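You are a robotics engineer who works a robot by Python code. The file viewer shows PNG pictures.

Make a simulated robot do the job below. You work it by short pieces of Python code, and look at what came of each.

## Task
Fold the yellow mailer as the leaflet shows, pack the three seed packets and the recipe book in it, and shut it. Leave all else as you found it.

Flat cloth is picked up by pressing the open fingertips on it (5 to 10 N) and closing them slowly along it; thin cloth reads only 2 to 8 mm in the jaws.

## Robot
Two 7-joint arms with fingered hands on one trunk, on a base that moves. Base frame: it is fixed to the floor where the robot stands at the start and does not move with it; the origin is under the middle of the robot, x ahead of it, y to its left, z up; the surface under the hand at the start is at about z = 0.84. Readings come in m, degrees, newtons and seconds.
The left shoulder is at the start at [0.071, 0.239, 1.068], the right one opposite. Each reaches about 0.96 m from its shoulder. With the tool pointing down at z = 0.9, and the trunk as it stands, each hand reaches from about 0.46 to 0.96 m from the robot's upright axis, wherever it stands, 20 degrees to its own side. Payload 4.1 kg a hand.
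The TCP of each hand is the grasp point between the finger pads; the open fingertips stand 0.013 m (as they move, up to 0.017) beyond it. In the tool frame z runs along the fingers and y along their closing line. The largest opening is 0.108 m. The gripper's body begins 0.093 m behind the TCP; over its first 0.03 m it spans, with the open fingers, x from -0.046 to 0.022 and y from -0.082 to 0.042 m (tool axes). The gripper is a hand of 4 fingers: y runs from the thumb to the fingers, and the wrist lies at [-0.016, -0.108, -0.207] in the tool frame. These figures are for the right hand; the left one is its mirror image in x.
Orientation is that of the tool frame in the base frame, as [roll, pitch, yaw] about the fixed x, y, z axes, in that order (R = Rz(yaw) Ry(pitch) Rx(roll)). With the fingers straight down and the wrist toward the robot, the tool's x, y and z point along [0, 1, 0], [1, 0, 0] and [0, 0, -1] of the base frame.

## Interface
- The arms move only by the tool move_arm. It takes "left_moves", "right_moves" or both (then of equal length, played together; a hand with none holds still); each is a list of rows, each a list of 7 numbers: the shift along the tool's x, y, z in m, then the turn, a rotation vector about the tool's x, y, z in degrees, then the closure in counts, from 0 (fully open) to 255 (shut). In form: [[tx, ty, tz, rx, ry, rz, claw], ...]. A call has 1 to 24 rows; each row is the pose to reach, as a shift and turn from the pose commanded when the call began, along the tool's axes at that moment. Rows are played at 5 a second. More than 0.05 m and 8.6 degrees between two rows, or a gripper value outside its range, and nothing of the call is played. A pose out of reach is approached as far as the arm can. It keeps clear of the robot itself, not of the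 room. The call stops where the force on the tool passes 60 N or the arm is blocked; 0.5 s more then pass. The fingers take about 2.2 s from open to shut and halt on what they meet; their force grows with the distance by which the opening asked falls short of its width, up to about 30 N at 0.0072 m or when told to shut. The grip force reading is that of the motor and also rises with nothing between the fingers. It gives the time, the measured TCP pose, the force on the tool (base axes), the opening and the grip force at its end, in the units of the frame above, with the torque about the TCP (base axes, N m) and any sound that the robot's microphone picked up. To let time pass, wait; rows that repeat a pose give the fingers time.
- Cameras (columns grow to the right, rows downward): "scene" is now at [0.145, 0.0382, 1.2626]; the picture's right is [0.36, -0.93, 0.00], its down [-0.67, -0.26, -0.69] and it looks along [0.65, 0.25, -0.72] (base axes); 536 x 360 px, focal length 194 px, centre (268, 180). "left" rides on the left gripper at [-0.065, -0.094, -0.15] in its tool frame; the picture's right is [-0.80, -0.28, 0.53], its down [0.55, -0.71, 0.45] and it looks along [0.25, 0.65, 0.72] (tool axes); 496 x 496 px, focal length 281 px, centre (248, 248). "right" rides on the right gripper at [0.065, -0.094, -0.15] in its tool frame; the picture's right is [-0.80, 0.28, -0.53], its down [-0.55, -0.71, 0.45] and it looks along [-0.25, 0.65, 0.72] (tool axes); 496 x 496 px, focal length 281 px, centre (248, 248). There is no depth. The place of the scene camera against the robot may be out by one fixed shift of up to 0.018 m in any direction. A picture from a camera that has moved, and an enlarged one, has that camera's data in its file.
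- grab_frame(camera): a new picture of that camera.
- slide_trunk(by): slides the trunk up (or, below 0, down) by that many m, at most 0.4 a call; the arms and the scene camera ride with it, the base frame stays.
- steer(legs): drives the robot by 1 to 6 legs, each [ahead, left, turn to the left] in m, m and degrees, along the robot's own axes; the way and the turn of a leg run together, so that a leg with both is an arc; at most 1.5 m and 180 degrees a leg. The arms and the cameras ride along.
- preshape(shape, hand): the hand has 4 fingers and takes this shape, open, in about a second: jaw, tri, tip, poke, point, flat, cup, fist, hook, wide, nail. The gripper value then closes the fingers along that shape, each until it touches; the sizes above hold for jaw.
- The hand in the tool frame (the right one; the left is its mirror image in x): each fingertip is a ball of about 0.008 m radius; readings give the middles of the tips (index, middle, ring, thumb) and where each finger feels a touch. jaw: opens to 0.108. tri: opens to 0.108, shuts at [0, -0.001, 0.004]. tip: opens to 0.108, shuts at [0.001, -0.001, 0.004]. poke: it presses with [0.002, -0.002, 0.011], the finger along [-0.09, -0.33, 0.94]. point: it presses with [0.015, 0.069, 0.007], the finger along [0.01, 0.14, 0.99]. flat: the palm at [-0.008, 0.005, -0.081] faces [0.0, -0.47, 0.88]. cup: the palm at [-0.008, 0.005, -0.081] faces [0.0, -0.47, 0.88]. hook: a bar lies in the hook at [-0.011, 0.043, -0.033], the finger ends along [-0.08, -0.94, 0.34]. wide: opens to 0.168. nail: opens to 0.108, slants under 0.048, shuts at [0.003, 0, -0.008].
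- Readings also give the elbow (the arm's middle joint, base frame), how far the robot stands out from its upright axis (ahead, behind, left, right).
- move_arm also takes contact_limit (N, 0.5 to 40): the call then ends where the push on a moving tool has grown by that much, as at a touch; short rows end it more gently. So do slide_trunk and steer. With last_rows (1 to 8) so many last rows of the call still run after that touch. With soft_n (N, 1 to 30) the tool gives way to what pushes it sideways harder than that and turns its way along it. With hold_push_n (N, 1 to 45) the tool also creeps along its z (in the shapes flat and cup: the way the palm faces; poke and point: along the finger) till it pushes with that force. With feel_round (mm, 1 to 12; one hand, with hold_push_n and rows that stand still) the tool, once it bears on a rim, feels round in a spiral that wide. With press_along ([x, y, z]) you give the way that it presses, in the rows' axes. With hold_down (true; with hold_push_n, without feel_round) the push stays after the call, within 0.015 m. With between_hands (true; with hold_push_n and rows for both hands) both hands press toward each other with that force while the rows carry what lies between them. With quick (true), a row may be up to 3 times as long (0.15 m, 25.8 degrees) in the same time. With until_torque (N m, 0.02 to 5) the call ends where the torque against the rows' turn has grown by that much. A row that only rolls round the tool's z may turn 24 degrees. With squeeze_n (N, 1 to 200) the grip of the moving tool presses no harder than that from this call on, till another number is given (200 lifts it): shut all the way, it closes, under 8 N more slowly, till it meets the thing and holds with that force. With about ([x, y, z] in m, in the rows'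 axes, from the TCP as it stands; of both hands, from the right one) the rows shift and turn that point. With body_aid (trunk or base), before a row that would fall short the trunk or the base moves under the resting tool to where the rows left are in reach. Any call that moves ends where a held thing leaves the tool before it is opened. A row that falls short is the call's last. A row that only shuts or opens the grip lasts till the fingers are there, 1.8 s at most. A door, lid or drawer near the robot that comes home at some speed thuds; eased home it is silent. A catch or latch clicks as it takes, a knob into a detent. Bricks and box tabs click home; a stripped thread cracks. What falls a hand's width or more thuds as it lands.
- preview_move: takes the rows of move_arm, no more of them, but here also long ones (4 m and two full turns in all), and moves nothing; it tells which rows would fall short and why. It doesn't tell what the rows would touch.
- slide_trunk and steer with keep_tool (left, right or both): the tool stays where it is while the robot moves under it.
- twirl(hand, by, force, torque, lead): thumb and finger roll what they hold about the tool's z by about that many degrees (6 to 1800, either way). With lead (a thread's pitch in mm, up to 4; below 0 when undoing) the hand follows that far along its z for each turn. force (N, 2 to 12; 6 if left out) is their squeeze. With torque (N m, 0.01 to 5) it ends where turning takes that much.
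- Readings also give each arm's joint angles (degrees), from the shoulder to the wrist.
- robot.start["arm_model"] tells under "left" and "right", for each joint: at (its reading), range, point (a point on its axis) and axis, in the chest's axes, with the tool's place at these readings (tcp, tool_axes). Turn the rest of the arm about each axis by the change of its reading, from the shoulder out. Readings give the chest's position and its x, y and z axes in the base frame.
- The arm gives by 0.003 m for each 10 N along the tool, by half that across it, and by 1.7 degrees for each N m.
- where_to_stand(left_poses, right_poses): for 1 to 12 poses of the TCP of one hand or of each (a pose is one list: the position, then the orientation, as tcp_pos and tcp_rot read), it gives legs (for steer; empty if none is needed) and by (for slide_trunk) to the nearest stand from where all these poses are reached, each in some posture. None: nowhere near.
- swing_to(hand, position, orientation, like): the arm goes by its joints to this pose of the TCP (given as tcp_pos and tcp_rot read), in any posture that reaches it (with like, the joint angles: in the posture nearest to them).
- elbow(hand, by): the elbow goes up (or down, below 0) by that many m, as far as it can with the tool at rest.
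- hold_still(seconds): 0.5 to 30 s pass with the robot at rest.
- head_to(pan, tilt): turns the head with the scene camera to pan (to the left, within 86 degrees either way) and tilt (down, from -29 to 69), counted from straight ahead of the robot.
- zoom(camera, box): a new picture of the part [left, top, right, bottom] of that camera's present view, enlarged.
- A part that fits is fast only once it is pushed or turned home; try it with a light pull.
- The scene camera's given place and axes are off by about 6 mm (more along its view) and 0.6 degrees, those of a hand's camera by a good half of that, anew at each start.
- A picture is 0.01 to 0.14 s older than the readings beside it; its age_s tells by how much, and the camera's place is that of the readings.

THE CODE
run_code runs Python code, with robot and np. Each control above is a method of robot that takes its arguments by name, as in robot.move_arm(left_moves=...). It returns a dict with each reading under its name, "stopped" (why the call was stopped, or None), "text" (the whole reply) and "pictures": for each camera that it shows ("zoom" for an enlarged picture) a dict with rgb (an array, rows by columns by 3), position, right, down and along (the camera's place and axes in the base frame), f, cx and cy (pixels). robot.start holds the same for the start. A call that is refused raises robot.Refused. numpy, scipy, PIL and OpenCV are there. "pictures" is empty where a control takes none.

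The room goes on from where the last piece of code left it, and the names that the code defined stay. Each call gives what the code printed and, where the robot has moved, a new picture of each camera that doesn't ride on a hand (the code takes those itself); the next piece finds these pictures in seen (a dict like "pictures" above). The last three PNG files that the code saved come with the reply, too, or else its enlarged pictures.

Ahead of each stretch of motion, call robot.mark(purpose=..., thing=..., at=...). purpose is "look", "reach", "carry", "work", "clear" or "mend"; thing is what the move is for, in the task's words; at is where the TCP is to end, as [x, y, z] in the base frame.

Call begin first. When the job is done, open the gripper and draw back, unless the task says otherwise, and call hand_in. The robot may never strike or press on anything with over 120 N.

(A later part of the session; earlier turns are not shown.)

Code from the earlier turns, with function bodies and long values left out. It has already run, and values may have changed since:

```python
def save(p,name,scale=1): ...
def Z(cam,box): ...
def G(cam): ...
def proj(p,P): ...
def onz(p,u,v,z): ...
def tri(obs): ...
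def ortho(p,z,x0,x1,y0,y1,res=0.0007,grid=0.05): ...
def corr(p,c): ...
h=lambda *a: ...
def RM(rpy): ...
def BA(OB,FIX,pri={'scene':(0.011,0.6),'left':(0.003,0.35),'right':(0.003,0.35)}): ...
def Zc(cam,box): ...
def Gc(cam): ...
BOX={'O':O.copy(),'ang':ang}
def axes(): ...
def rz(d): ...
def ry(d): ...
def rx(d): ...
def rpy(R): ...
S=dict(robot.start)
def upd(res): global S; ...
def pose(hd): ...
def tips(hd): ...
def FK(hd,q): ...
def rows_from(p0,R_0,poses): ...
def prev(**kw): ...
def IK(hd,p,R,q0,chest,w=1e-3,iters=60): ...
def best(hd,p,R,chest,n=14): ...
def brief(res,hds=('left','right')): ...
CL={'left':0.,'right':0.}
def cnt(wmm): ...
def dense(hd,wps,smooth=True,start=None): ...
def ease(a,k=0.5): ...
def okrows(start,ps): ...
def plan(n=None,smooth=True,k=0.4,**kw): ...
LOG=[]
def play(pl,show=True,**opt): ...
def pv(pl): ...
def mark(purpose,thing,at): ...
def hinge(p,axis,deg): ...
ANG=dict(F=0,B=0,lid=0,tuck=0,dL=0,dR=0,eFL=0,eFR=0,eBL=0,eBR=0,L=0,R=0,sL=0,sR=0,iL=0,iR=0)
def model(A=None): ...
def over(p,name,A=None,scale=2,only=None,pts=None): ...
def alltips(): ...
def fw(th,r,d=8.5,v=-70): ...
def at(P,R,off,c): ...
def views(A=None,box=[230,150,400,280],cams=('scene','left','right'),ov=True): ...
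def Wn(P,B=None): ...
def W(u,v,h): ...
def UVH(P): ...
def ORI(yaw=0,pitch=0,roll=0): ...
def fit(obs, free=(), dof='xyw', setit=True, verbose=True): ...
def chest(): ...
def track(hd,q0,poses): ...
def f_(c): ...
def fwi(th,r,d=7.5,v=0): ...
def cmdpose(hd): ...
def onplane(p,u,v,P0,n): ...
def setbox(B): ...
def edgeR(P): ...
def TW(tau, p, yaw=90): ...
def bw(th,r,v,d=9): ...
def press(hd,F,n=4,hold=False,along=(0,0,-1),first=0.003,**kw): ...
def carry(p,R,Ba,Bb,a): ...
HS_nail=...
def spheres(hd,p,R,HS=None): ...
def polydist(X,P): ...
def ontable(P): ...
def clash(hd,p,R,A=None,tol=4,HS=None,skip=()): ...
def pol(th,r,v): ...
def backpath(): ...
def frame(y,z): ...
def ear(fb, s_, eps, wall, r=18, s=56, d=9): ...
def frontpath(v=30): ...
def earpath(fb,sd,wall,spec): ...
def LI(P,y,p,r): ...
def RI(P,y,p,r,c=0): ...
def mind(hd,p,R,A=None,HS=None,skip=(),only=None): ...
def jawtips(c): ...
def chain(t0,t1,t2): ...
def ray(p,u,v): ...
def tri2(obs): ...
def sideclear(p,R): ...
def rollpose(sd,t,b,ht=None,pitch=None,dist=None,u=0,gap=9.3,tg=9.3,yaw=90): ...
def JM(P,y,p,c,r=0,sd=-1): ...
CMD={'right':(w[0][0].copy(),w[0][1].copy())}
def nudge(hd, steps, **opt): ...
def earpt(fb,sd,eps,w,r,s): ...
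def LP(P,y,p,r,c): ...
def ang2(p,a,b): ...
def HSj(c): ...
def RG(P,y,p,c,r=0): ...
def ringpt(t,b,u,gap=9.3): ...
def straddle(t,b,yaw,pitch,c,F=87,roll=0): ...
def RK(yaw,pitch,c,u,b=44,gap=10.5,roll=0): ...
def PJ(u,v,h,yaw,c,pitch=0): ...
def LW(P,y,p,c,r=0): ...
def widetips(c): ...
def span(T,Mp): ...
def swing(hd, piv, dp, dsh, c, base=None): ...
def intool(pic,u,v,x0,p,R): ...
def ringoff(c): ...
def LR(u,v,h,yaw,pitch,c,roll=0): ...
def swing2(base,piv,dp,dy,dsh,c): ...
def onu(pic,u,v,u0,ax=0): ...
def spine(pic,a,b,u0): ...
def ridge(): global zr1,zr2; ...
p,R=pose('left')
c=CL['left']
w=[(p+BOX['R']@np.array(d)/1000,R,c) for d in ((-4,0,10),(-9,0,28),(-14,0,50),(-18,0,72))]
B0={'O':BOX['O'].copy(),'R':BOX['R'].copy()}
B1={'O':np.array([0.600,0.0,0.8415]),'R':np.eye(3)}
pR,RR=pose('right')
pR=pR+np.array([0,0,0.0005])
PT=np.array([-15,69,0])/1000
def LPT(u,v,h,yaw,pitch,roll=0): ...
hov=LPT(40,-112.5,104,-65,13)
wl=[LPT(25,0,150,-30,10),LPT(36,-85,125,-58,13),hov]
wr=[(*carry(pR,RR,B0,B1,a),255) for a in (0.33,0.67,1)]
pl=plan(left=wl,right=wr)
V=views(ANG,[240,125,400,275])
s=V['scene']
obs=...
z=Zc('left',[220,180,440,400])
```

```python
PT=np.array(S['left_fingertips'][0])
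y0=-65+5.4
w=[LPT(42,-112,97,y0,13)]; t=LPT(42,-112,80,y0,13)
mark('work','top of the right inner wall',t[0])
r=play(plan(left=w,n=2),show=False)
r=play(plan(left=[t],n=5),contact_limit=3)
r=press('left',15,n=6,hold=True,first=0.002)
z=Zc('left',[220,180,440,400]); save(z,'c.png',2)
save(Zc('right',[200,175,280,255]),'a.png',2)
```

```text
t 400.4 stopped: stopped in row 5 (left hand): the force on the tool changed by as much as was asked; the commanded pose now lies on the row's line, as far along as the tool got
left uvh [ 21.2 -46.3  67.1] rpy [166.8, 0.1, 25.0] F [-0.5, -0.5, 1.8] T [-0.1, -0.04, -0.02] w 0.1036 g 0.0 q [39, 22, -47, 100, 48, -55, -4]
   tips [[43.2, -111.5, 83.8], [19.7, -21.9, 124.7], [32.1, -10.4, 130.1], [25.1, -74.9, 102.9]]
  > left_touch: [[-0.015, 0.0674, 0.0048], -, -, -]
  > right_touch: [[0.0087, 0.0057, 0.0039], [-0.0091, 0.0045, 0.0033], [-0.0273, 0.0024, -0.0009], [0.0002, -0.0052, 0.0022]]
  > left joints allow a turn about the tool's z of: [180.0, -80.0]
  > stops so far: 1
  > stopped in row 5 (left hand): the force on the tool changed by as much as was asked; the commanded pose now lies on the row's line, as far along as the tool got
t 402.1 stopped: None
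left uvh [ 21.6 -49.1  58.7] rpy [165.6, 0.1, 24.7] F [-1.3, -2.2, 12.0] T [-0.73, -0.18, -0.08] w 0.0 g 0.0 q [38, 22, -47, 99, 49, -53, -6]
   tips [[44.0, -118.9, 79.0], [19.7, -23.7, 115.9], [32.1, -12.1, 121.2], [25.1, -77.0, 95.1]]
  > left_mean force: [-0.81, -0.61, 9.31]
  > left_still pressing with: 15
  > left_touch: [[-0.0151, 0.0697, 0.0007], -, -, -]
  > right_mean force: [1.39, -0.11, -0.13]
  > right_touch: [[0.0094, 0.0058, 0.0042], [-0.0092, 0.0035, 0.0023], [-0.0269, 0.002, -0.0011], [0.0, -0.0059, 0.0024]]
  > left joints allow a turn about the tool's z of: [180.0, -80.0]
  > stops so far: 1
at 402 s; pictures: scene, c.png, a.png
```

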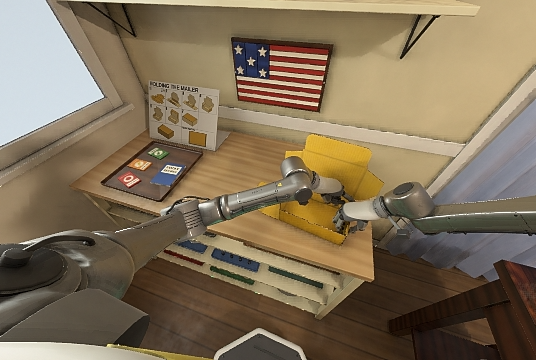

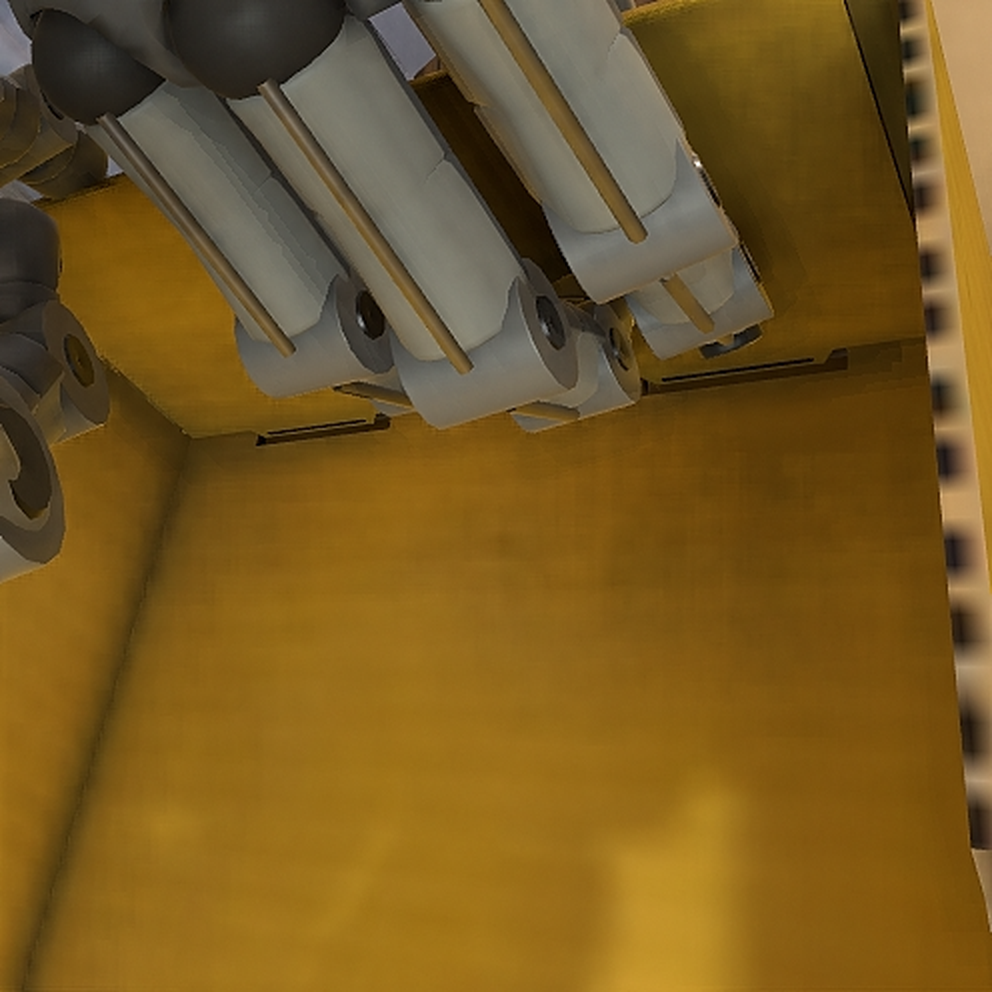

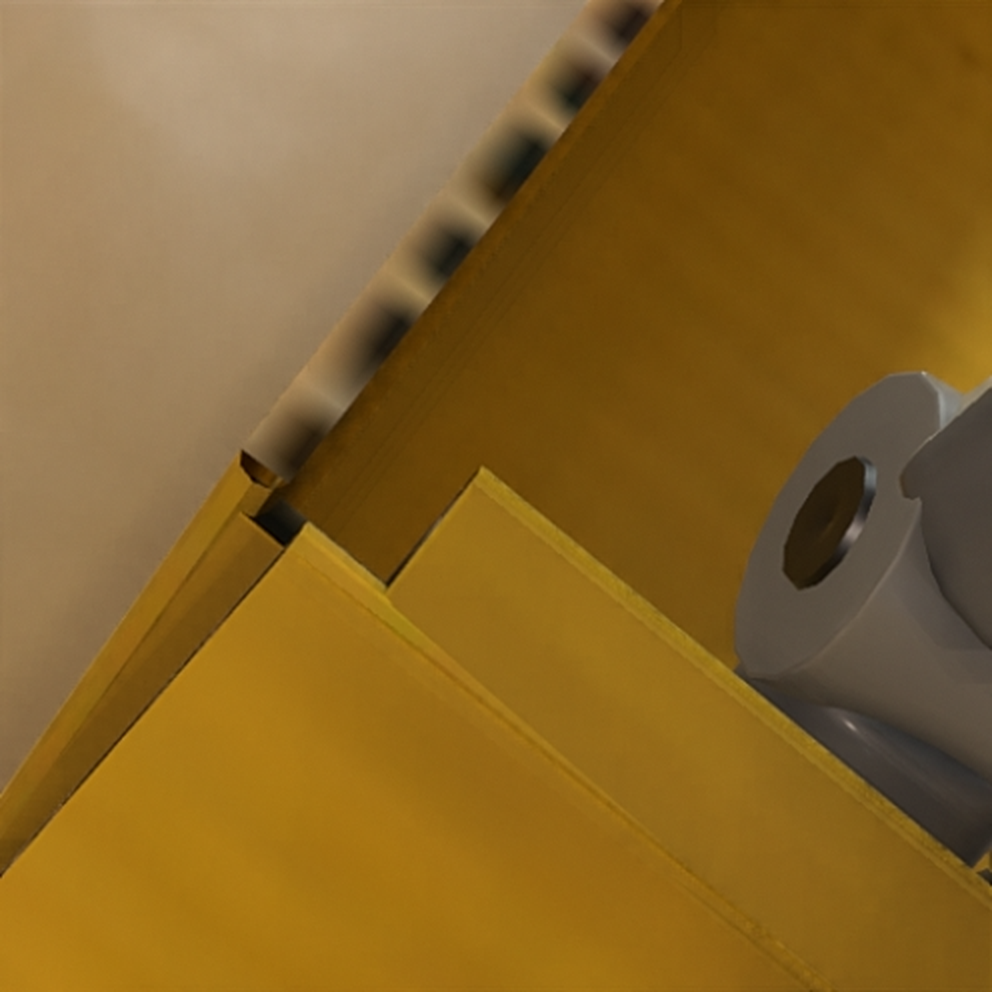

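```python
CMD['right']=pose('right')
r=nudge('right',[(0,0,-2),(0,0,-4),(0,0,-6),(0,0,-8),(0,0,-8),(0,0,-8)],contact_limit=30)
brief(r,('left',))
z=Zc('left',[220,180,440,400]); save(z,'c.png',2)
save(Zc('right',[200,175,280,255]),'a.png',2)
```

```text
t 403.9 stopped: None
right uvh [ -39.8 -111.3   29.5] rpy [179.5, -0.2, -179.9] F [1.5, -1.6, 14.9] T [0.0, -0.03, -0.05] w 0.0094 g 19.9 q [83, 49, -126, 93, -7, 19, 73]
   tips [[-50.0, -101.8, 25.5], [-32.0, -101.8, 27.2], [-13.7, -101.0, 30.4], [-39.5, -121.3, 27.4]]
  > left_mean force: [1.39, -6.67, 15.5]
  > left_still pressing with: 15
  > left_touch: [[-0.0142, 0.0676, 0.0022], -, -, -]
  > right_mean force: [1.6, -1.77, 14.69]
  > right_touch: [[0.0099, 0.005, 0.0039], [-0.0093, 0.0032, 0.0019], [-0.0262, 0.0014, -0.0012], [0.0004, -0.0053, 0.0018]]
  > right joints allow a turn about the tool's z of: [160.0, -130.0]
  > stops so far: 1
t 403.9 stopped: None
left uvh [ 21.1 -50.6  59.5] rpy [165.1, 0.0, 24.9] F [2.5, -6.7, 16.2] T [-0.95, -0.19, 0.01] w 0.0 g 0.0 q [38, 22, -47, 98, 49, -52, -6]
   tips [[42.6, -117.1, 79.2], [18.7, -24.8, 116.5], [31.0, -13.2, 121.8], [24.4, -78.3, 96.1]]
  > left_mean force: [1.39, -6.67, 15.5]
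  > left_still pressing with: 15
  > left_touch: [[-0.0142, 0.0676, 0.0022], -, -, -]
  > right_mean force: [1.6, -1.77, 14.69]
  > right_touch: [[0.0099, 0.005, 0.0039], [-0.0093, 0.0032, 0.0019], [-0.0262, 0.0014, -0.0012], [0.0004, -0.0053, 0.0018]]
  > right joints allow a turn about the tool's z of: [160.0, -130.0]
  > stops so far: 1
at 404 s; pictures: scene, c.png, a.png
```

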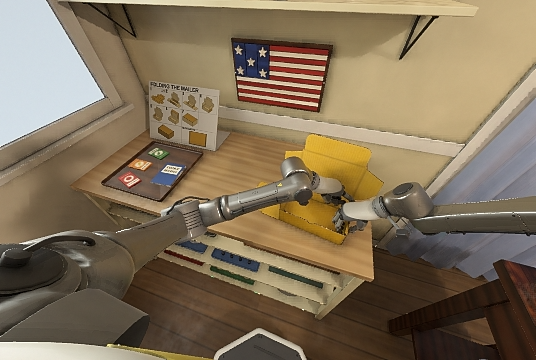

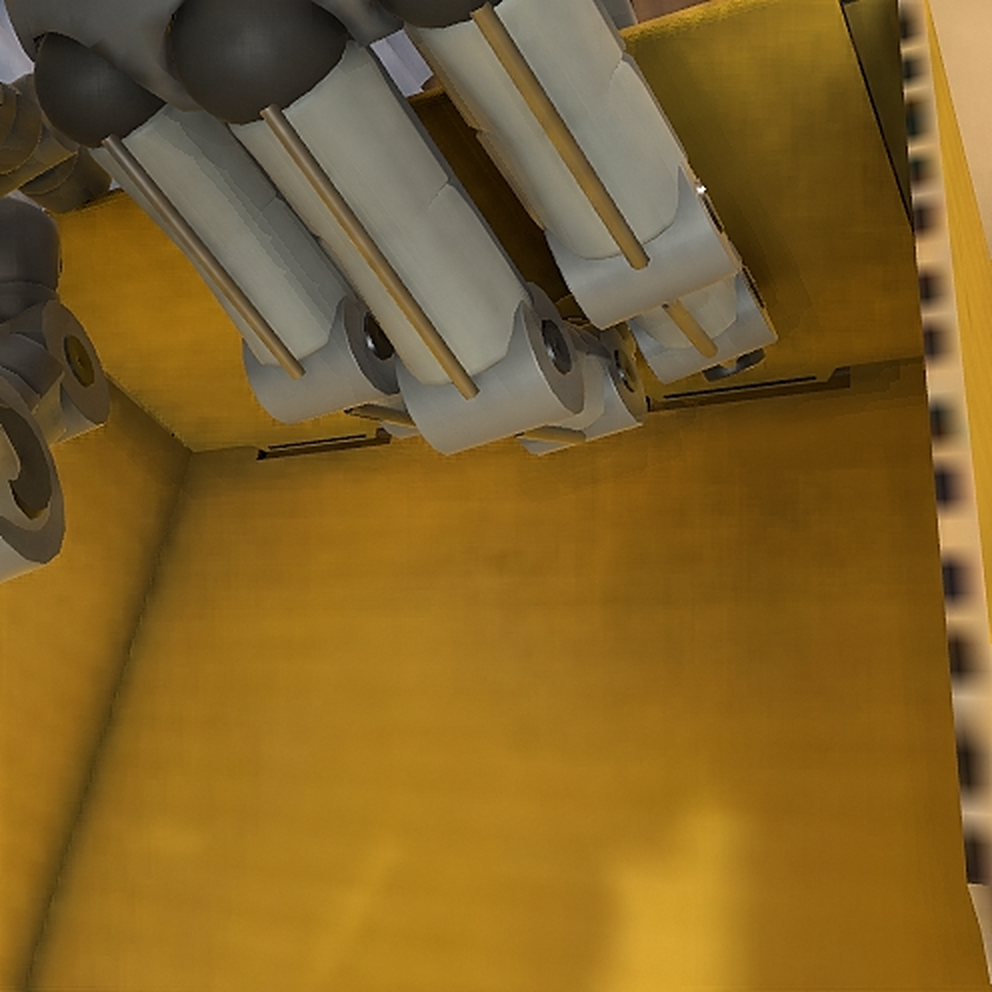

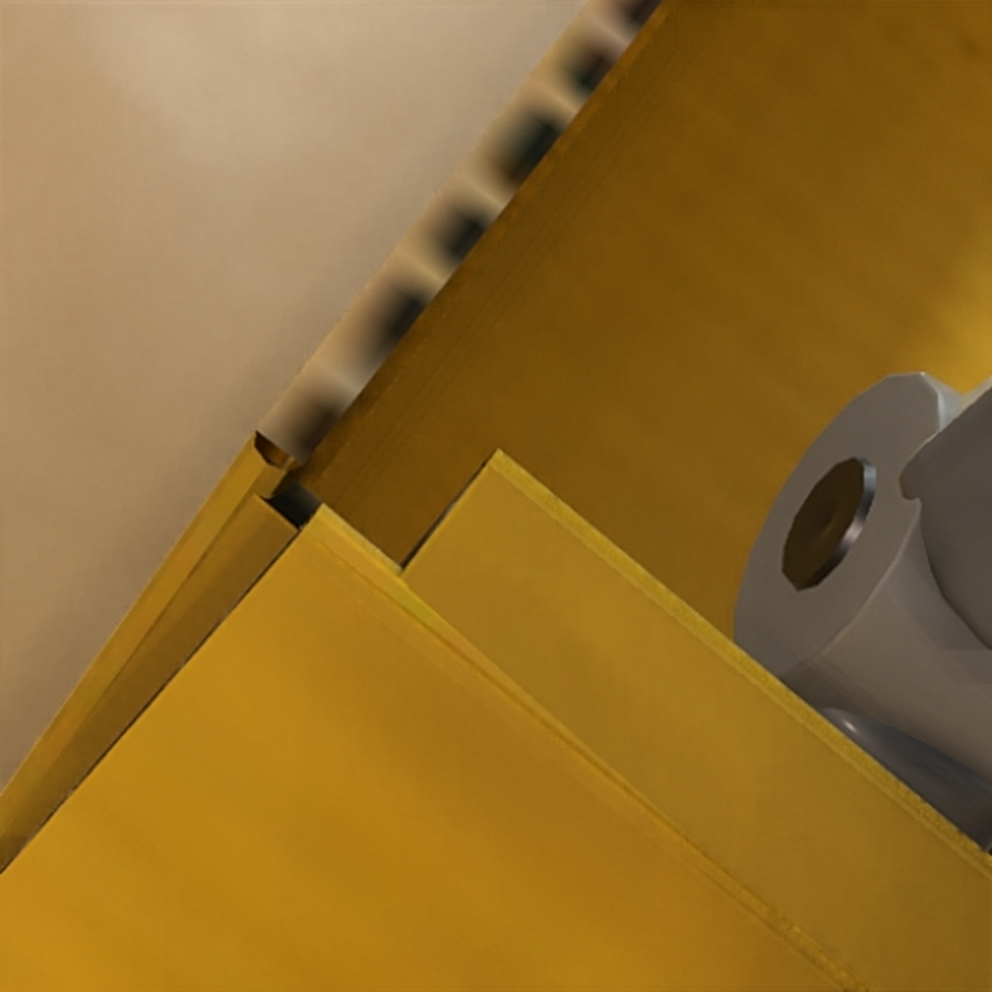

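```python
z1=Zc('left',[355,245,425,295]); save(z1,'a.png',2)
z2=Zc('left',[255,255,325,305]); save(z2,'b.png',2)
z3=Zc('left',[390,160,450,240]); save(z3,'c.png',2)
print(np.round(UVH(np.array(z1['position']))))
```

```text
[-100.   29.  180.]
at 404 s; pictures: a.png, b.png, c.png
```

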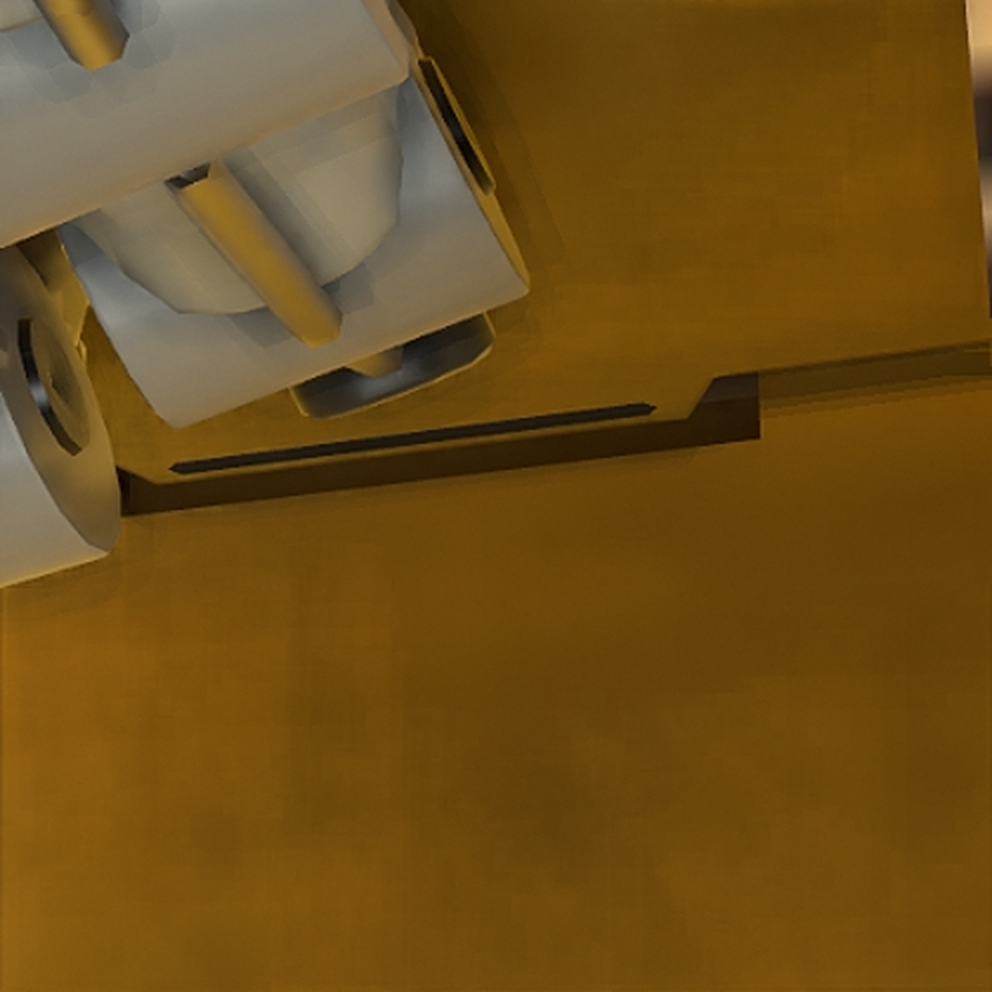

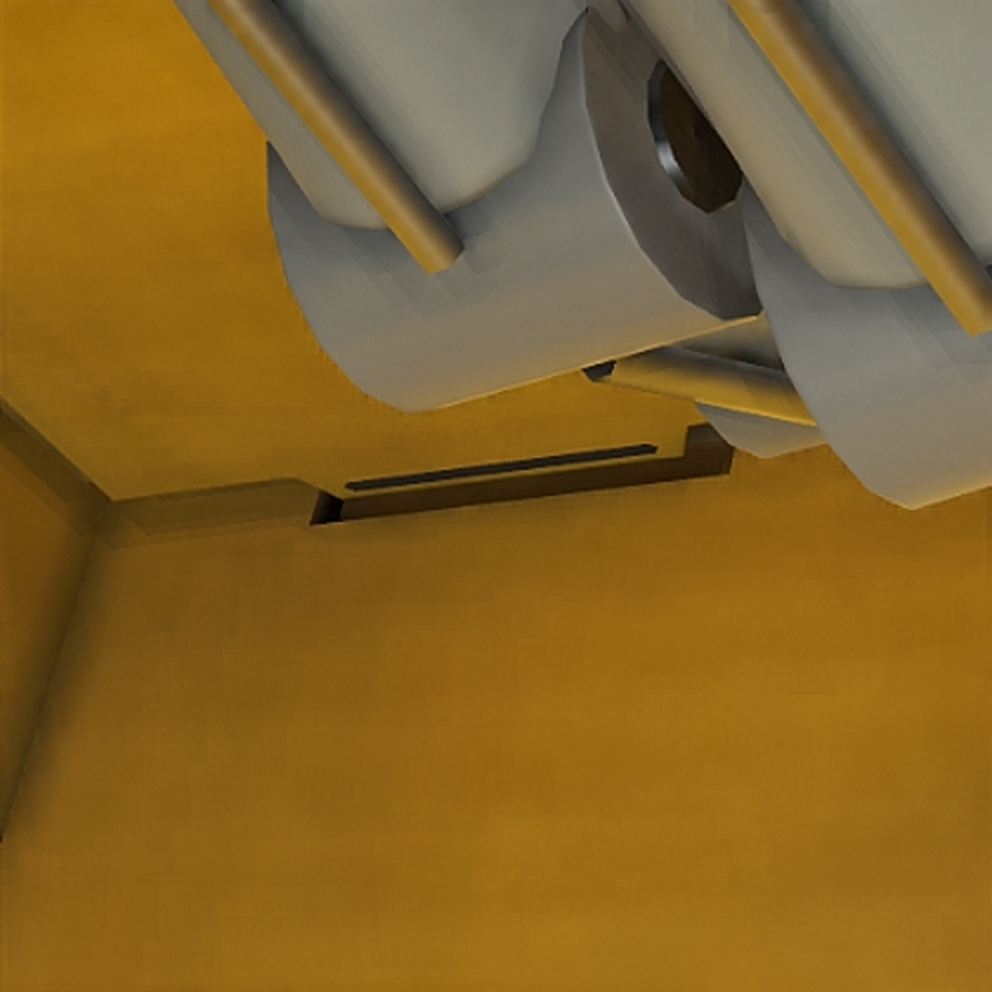

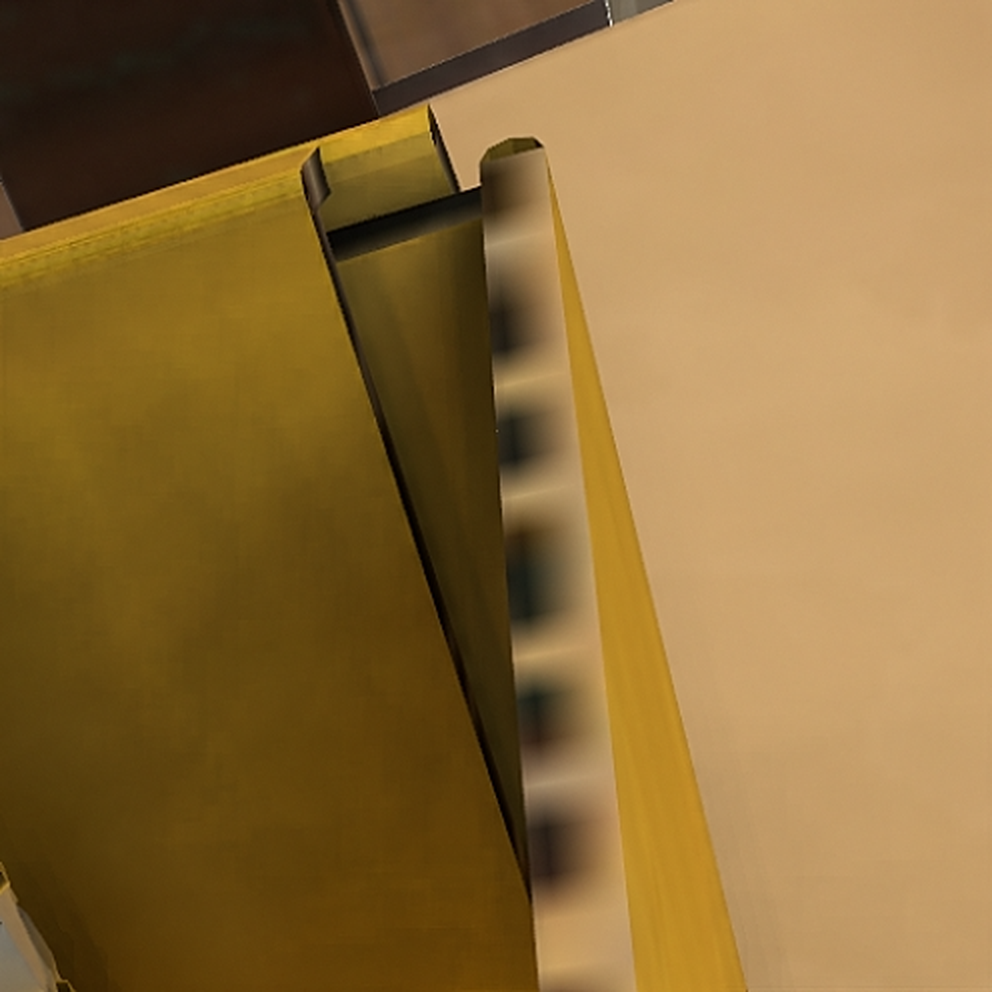

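```python
r=nudge('right',[(0,0,0)]*7,squeeze_n=9)
brief(r,('left',))
z1=Zc('left',[355,245,425,295]); save(z1,'a.png',2)
z2=Zc('left',[255,255,325,305]); save(z2,'b.png',2)
z3=Zc('left',[390,160,450,240]); save(z3,'c.png',2)
```

```text
t 405.8 stopped: None
right uvh [ -41.2 -111.7   26.9] rpy [179.4, -0.5, -179.6] F [-0.9, 1.8, 8.5] T [-0.01, -0.01, 0.03] w 0.0092 g 9.6 q [83, 49, -126, 93, -7, 19, 73]
   tips [[-51.7, -101.0, 22.2], [-32.7, -100.4, 23.6], [-15.1, -101.4, 27.5], [-41.0, -122.9, 24.0]]
  > left_mean force: [2.56, -8.76, 16.41]
  > left_still pressing with: 15
  > left_touch: [[-0.0142, 0.0639, 0.0026], -, -, -]
  > right_mean force: [-0.04, 0.2, 10.4]
  > right_touch: [[0.009, 0.0054, 0.0046], [-0.0087, 0.0044, 0.0029], [-0.0258, 0.002, -0.0011], [-0.0004, -0.004, 0.0015]]
  > right joints allow a turn about the tool's z of: [160.0, -130.0]
  > stops so far: 1
t 405.8 stopped: None
left uvh [ 21.2 -51.1  63. ] rpy [165.1, 0.1, 24.8] F [4.1, -8.9, 15.9] T [-0.86, -0.14, 0.11] w 0.1038 g 0.0 q [38, 22, -47, 99, 49, -53, -6]
   tips [[41.3, -115.0, 80.1], [19.0, -25.3, 120.0], [31.3, -13.7, 125.2], [24.5, -78.8, 99.6]]
  > left_mean force: [2.56, -8.76, 16.41]
  > left_still pressing with: 15
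  > left_touch: [[-0.0142, 0.0639, 0.0026], -, -, -]
  > right_mean force: [-0.04, 0.2, 10.4]
  > right_touch: [[0.009, 0.0054, 0.0046], [-0.0087, 0.0044, 0.0029], [-0.0258, 0.002, -0.0011], [-0.0004, -0.004, 0.0015]]
  > right joints allow a turn about the tool's z of: [160.0, -130.0]
  > stops so far: 1
at 406 s; pictures: scene, a.png, b.png, c.png
```

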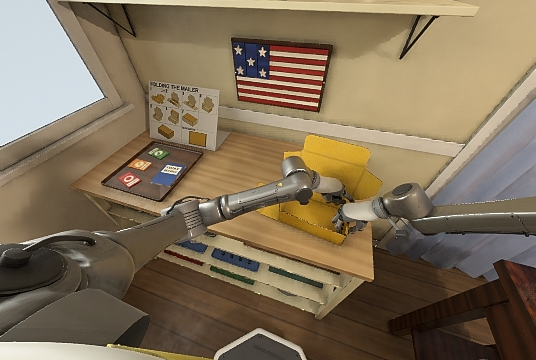

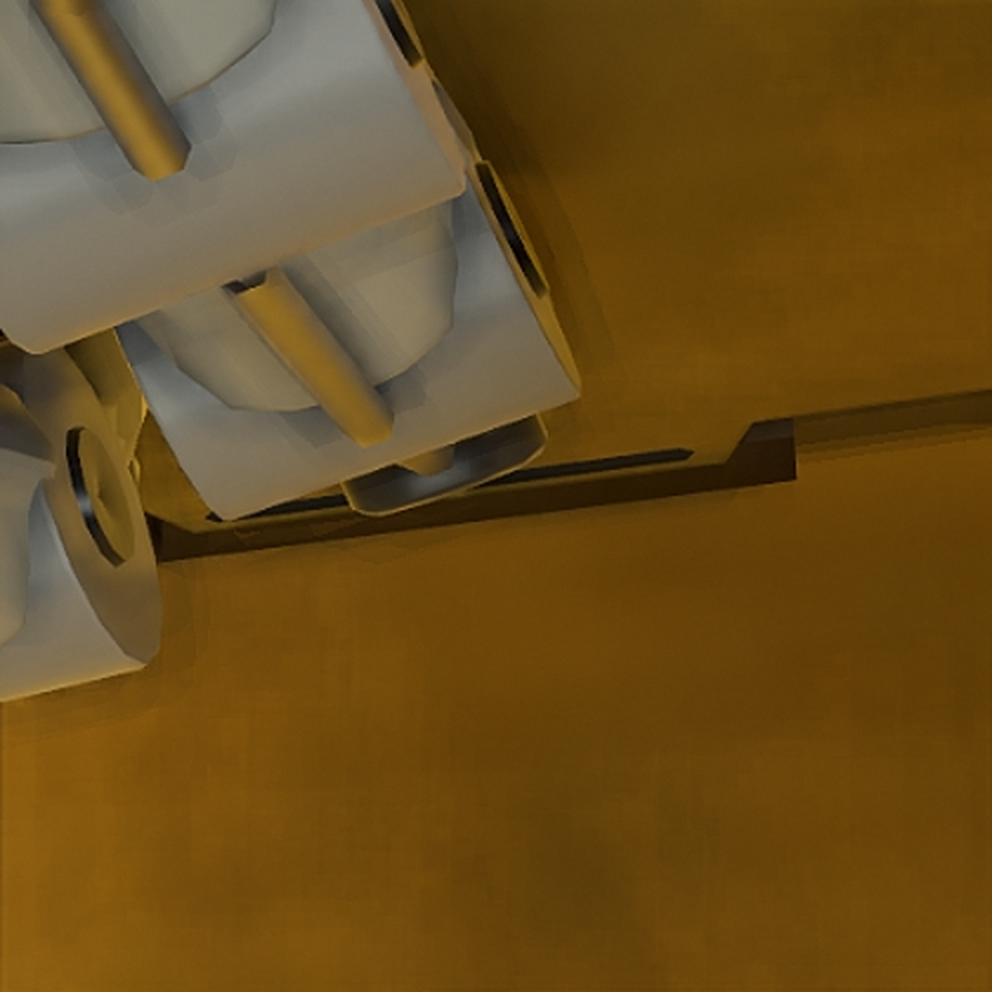

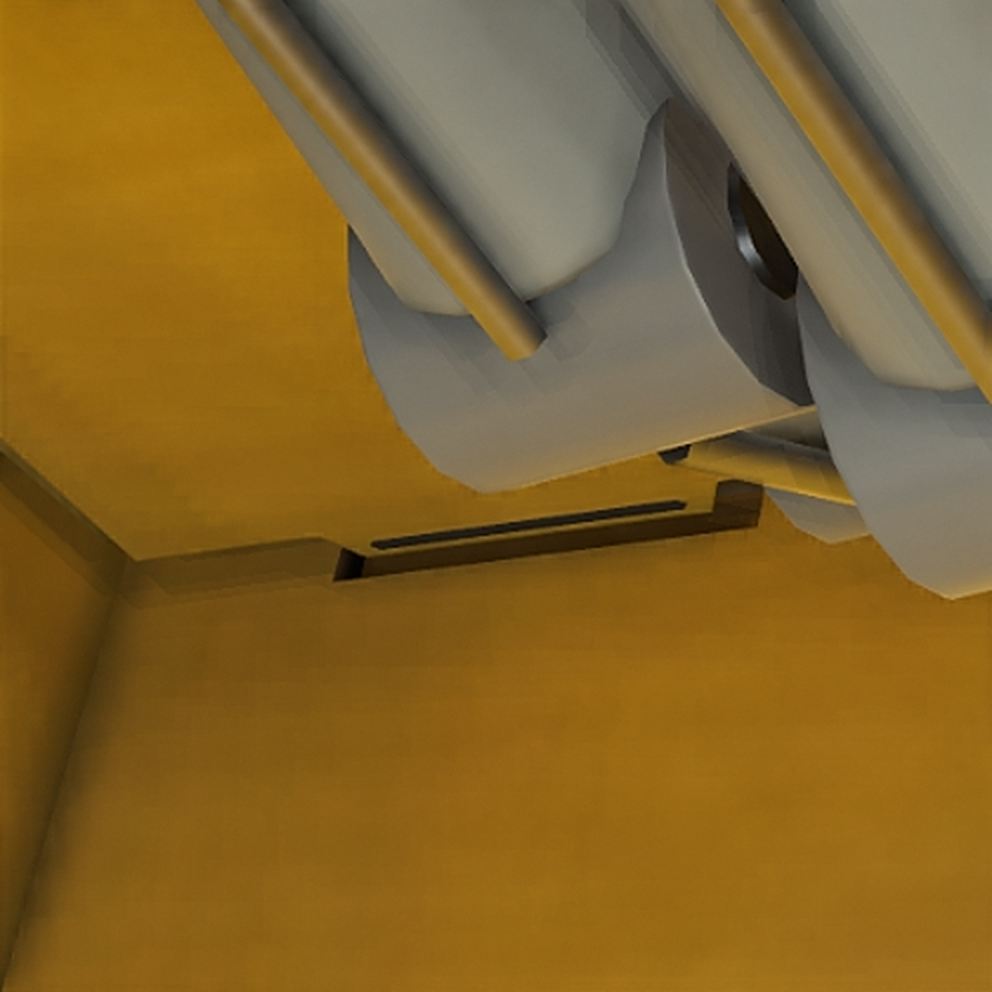

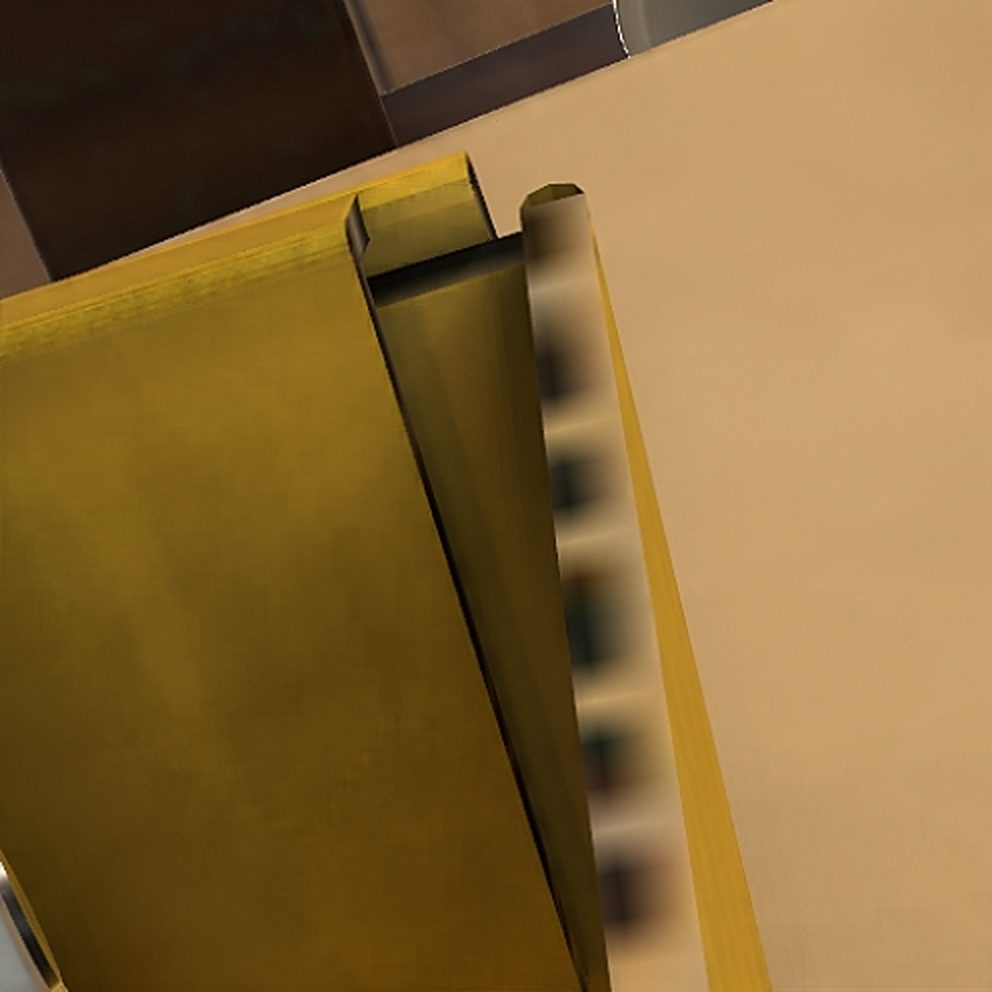

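```python
def rel(hd,ds,**opt):
    p,R=pose(hd); rows=[[*map(float,R.T@BOX['R']@np.array(d[:3])/1000),0,0,0,float(d[3] if len(d)>3 else CL[hd])] for d in ds]
    res=upd(robot.move_arm(**{hd+'_moves':rows},**opt)); CL[hd]=rows[-1][6]; brief(res,(hd,)); return res
PT=np.array([-14.7,68.5,0.4])/1000
mark('work','top of the right inner wall',LPT(38,-107.5,80,-56,2)[0])
r=rel('left',[(0,3,10),(0,5,19)])
hov=LPT(38,-107.5,91,-56,2); t=LPT(38,-107.5,78,-56,2)
R_=spheres('right',*pose('right'),HSj(240)); L_=spheres('left',*t[:2],HS_nail[2:])
print(mind('left',*t[:2],HS=HS_nail[2:],only=('lid','B','dR')),round(min(np.linalg.norm(x[1]-y[1])-x[2]-y[2] for x in L_ for y in R_)))
r=play(plan(left=[hov],n=3),show=False)
r=play(plan(left=[t],n=4),contact_limit=3)
r=press('left',26,n=7,hold=True,first=0.003)
def tabs():
    save(Zc('left',[230,150,470,390]),'a.png',2)
tabs()
```

```text
t 406.6 stopped: None
left uvh [ 21.3 -45.2  75. ] rpy [166.5, 0.1, 25.0] F [3.2, -5.8, 3.7] T [-0.22, -0.08, 0.07] w 0.1038 g 0.1 q [39, 23, -46, 100, 49, -55, -4]
   tips [[35.5, -95.7, 82.5], [19.8, -20.6, 132.5], [31.3, -8.8, 138.9], [25.2, -73.6, 111.0]]
  > left_touch: [[-0.0124, 0.0479, 0.0084], -, -, -]
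  > right_touch: [[0.0081, 0.0036, 0.0037], [-0.0105, 0.0046, 0.0042], [-0.0275, 0.0069, 0.0011], [0.0007, -0.0045, 0.0029]]
  > left joints allow a turn about the tool's z of: [180.0, -90.0]
  > stops so far: 1
(np.float64(18.097464948908325), 'rgPIP/lid') 25
t 409.1 stopped: None
left uvh [ 10.6 -42.   77.7] rpy [177.9, 0.0, 28.3] F [0.8, -0.5, 0.3] T [-0.04, -0.01, 0.01] w 0.1038 g 0.0 q [44, 22, -49, 100, 46, -68, 5]
   tips [[35.8, -106.5, 81.3], [14.1, -27.4, 138.5], [25.6, -16.1, 145.6], [19.7, -75.6, 107.7]]
  > left_touch: [[-0.0146, 0.0639, 0.0051], -, -, -]
  > right_touch: [[0.0096, 0.0045, 0.0019], [-0.0107, 0.0042, 0.0033], [-0.0282, 0.0061, 0.0], [0.0004, -0.0048, 0.0032]]
  > left joints allow a turn about the tool's z of: [180.0, -110.0]
  > stops so far: 1
t 410.9 stopped: None
left uvh [ 10.1 -47.1  47.3] rpy [176.9, 0.1, 28.4] F [0.9, -9.9, 10.4] T [-0.42, -0.2, -0.1] w 0.0 g 0.1 q [41, 20, -50, 98, 44, -63, 3]
   tips [[36.4, -114.7, 53.1], [13.0, -31.5, 107.9], [24.5, -20.1, 114.9], [19.0, -80.2, 77.9]]
  > left_mean force: [0.64, -5.36, 6.65]
  > left_still pressing with: 26
  > left_touch: [[-0.0126, 0.0619, -0.0217], -, -, -]
  > right_mean force: [-0.17, 2.1, 5.61]
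  > right_touch: [[0.0086, 0.0037, 0.0044], [-0.0099, 0.0047, 0.0041], [-0.0283, 0.0064, 0.0004], [0.001, -0.005, 0.0031]]
  > left joints allow a turn about the tool's z of: [120.0, -90.0]
  > stops so far: 1
at 411 s; pictures: scene, a.png
```

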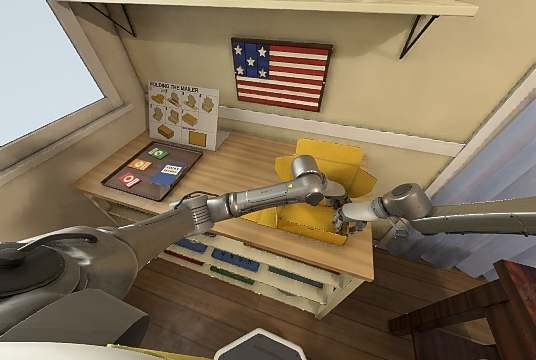

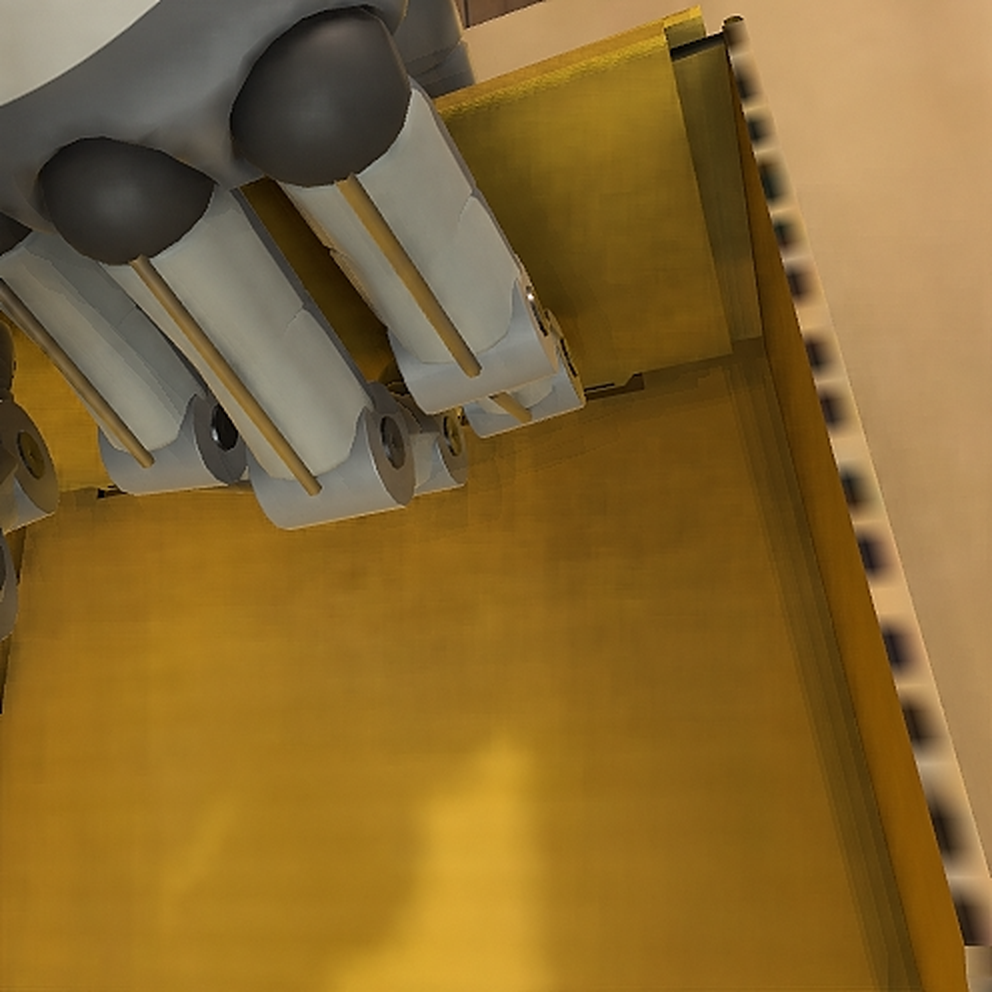

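```python
print(LOG[-1][-600:] if LOG else '')
V=views(ANG,[240,125,400,275])
```

```text
, -0.0114, 0.003]]
right_touch: [[0.0096, 0.0045, 0.0019], [-0.0107, 0.0042, 0.0033], [-0.0282, 0.0061, 0.0], [0.0004, -0.0048, 0.0032]]
right_joint angles: [82.9, 48.8, -125.7, 92.9, -7.4, 19.1, 73.0]
right_elbow: [0.4251, -0.4216, 1.3061]
left joints allow a turn about the tool's z of: [180.0, -110.0]
trunk travel left (down, up): [-0.798, 0.142]
robot x, y, heading: [0.0019, -0.0004, -0.1]
stands out: [0.676, 0.289, 0.393, 0.507]
chest position: [0.0051, 0.0005, 1.2898]
chest axes: [[1.0, 0.0, -0.0039], [0.0, 1.0, 0.0004], [0.0039, -0.0004, 1.0]]
head pan, tilt: [21.2, 45.8]
stops so far: 1
at 411 s; pictures: a.png, b.png, c.png
```

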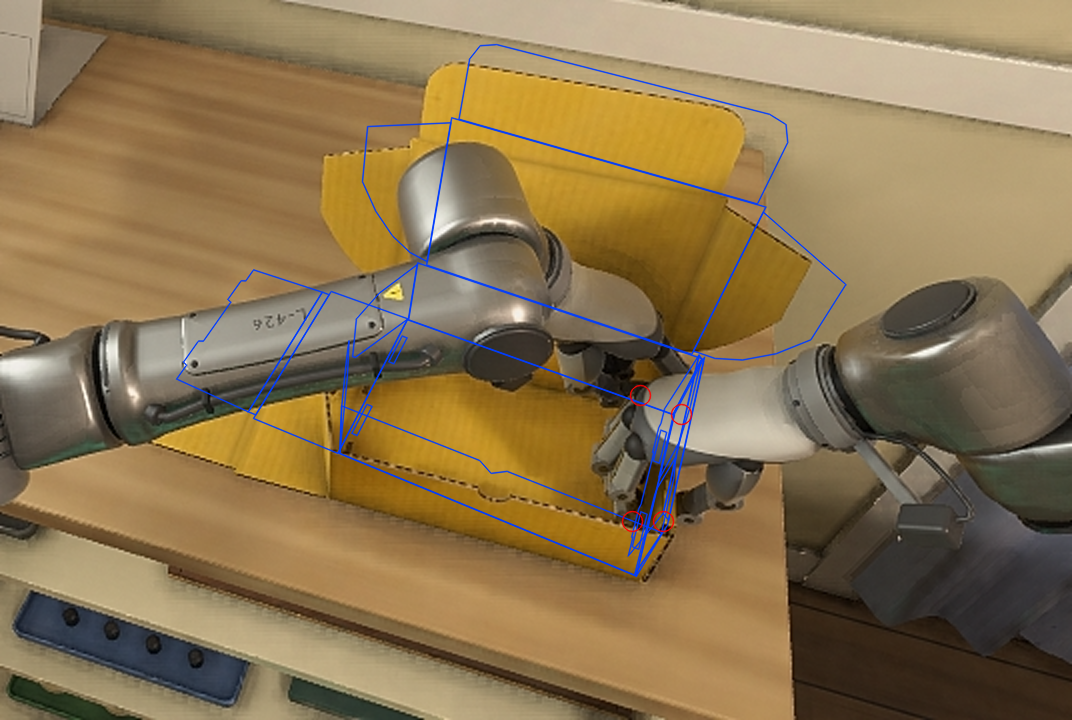

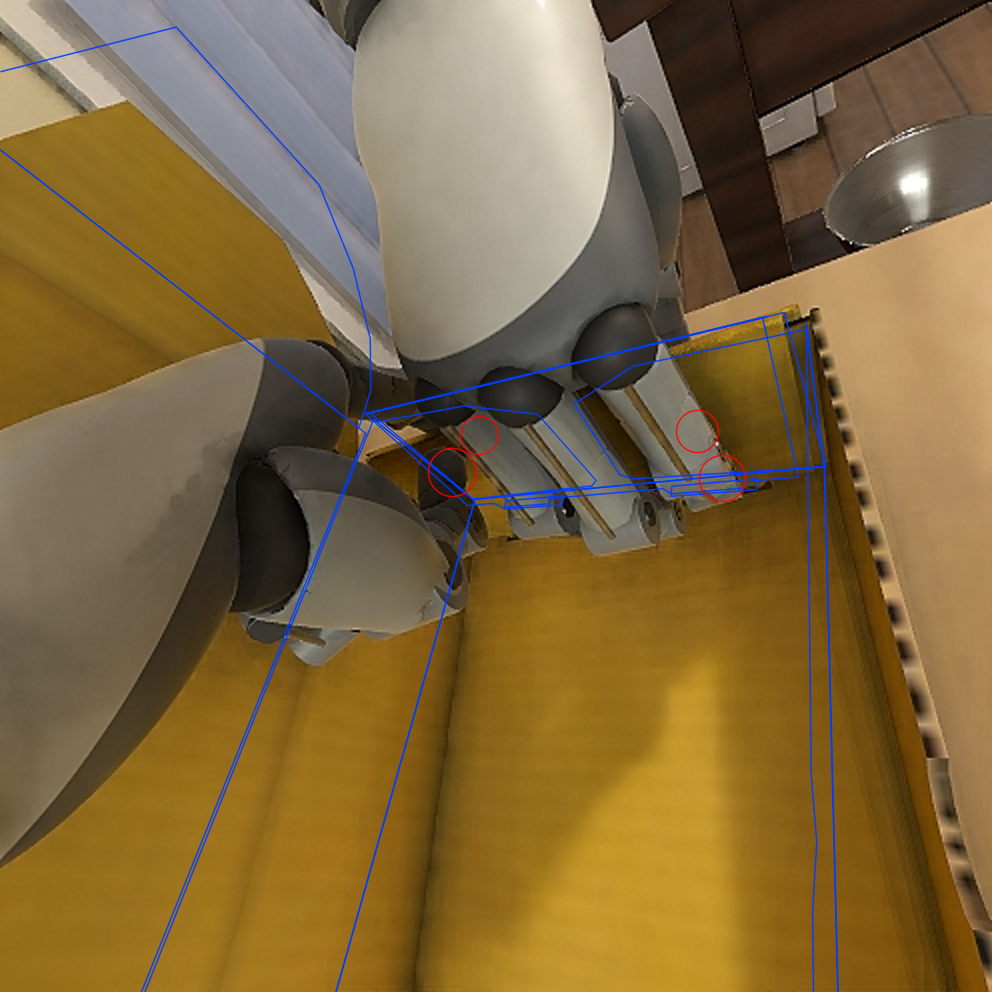

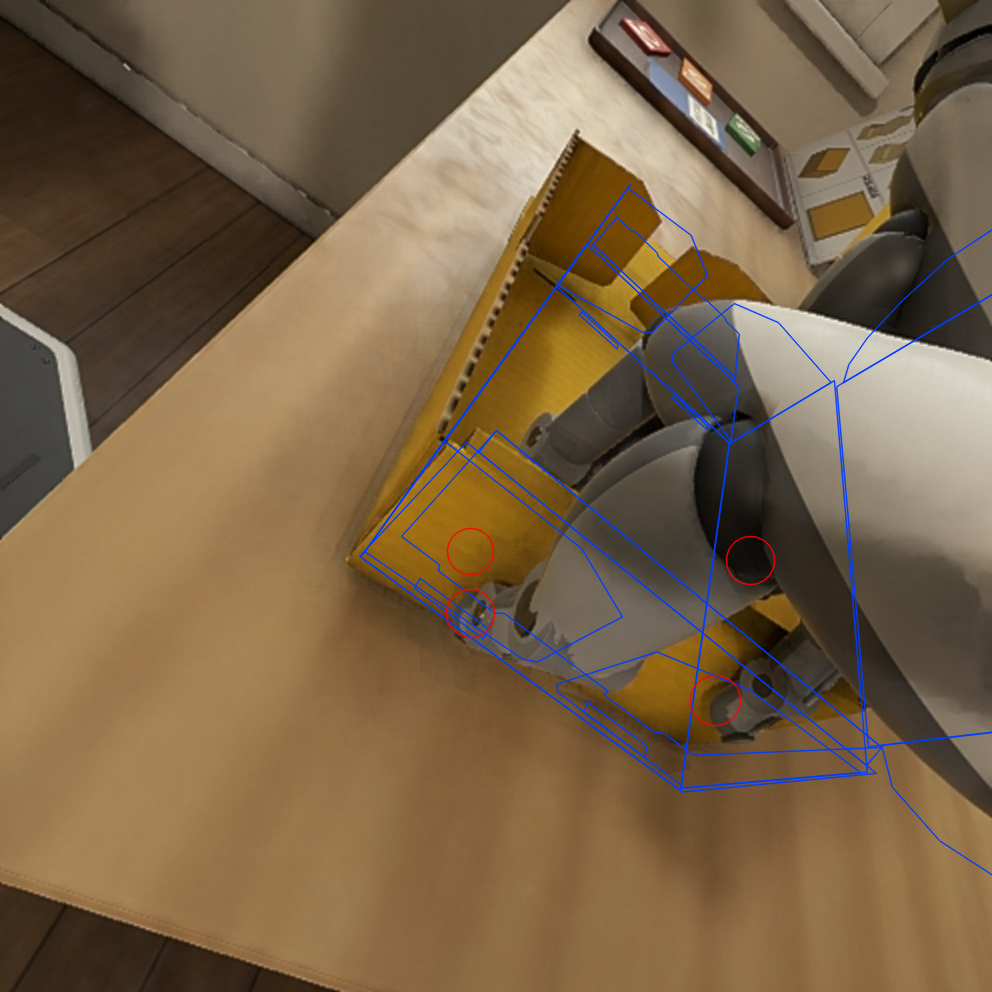

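```python
mark('mend','right side wall of the mailer',pose('left')[0]+np.array([0,0,0.06]))
r=rel('left',[(0,-2,8),(0,-4,18),(0,-5,32),(0,-5,48),(0,-4,64)])
if not r['stopped']:
    r=upd(robot.preshape(shape='poke',hand='left')); CL['left']=0
V=views(ANG,[240,125,400,275],ov=False)
```

```text
t 412.4 stopped: None
left uvh [ 10.8 -46.3 103.6] rpy [178.2, 0.0, 28.7] F [0.1, -0.3, -0.4] T [-0.01, 0.04, 0.0] w 0.1039 g 0.1 q [46, 22, -48, 102, 46, -70, 7]
   tips [[35.3, -108.4, 104.5], [14.3, -31.9, 164.4], [25.9, -20.6, 171.5], [20.2, -80.0, 133.5]]
  > right_touch: [[0.0086, 0.0054, 0.0051], [-0.0103, 0.0053, 0.0028], [-0.0274, 0.0055, -0.0013], [0.001, -0.0038, 0.0023]]
  > left joints allow a turn about the tool's z of: [180.0, -100.0]
  > stops so far: 1
at 414 s; pictures: scene, a.png, b.png, c.png
```

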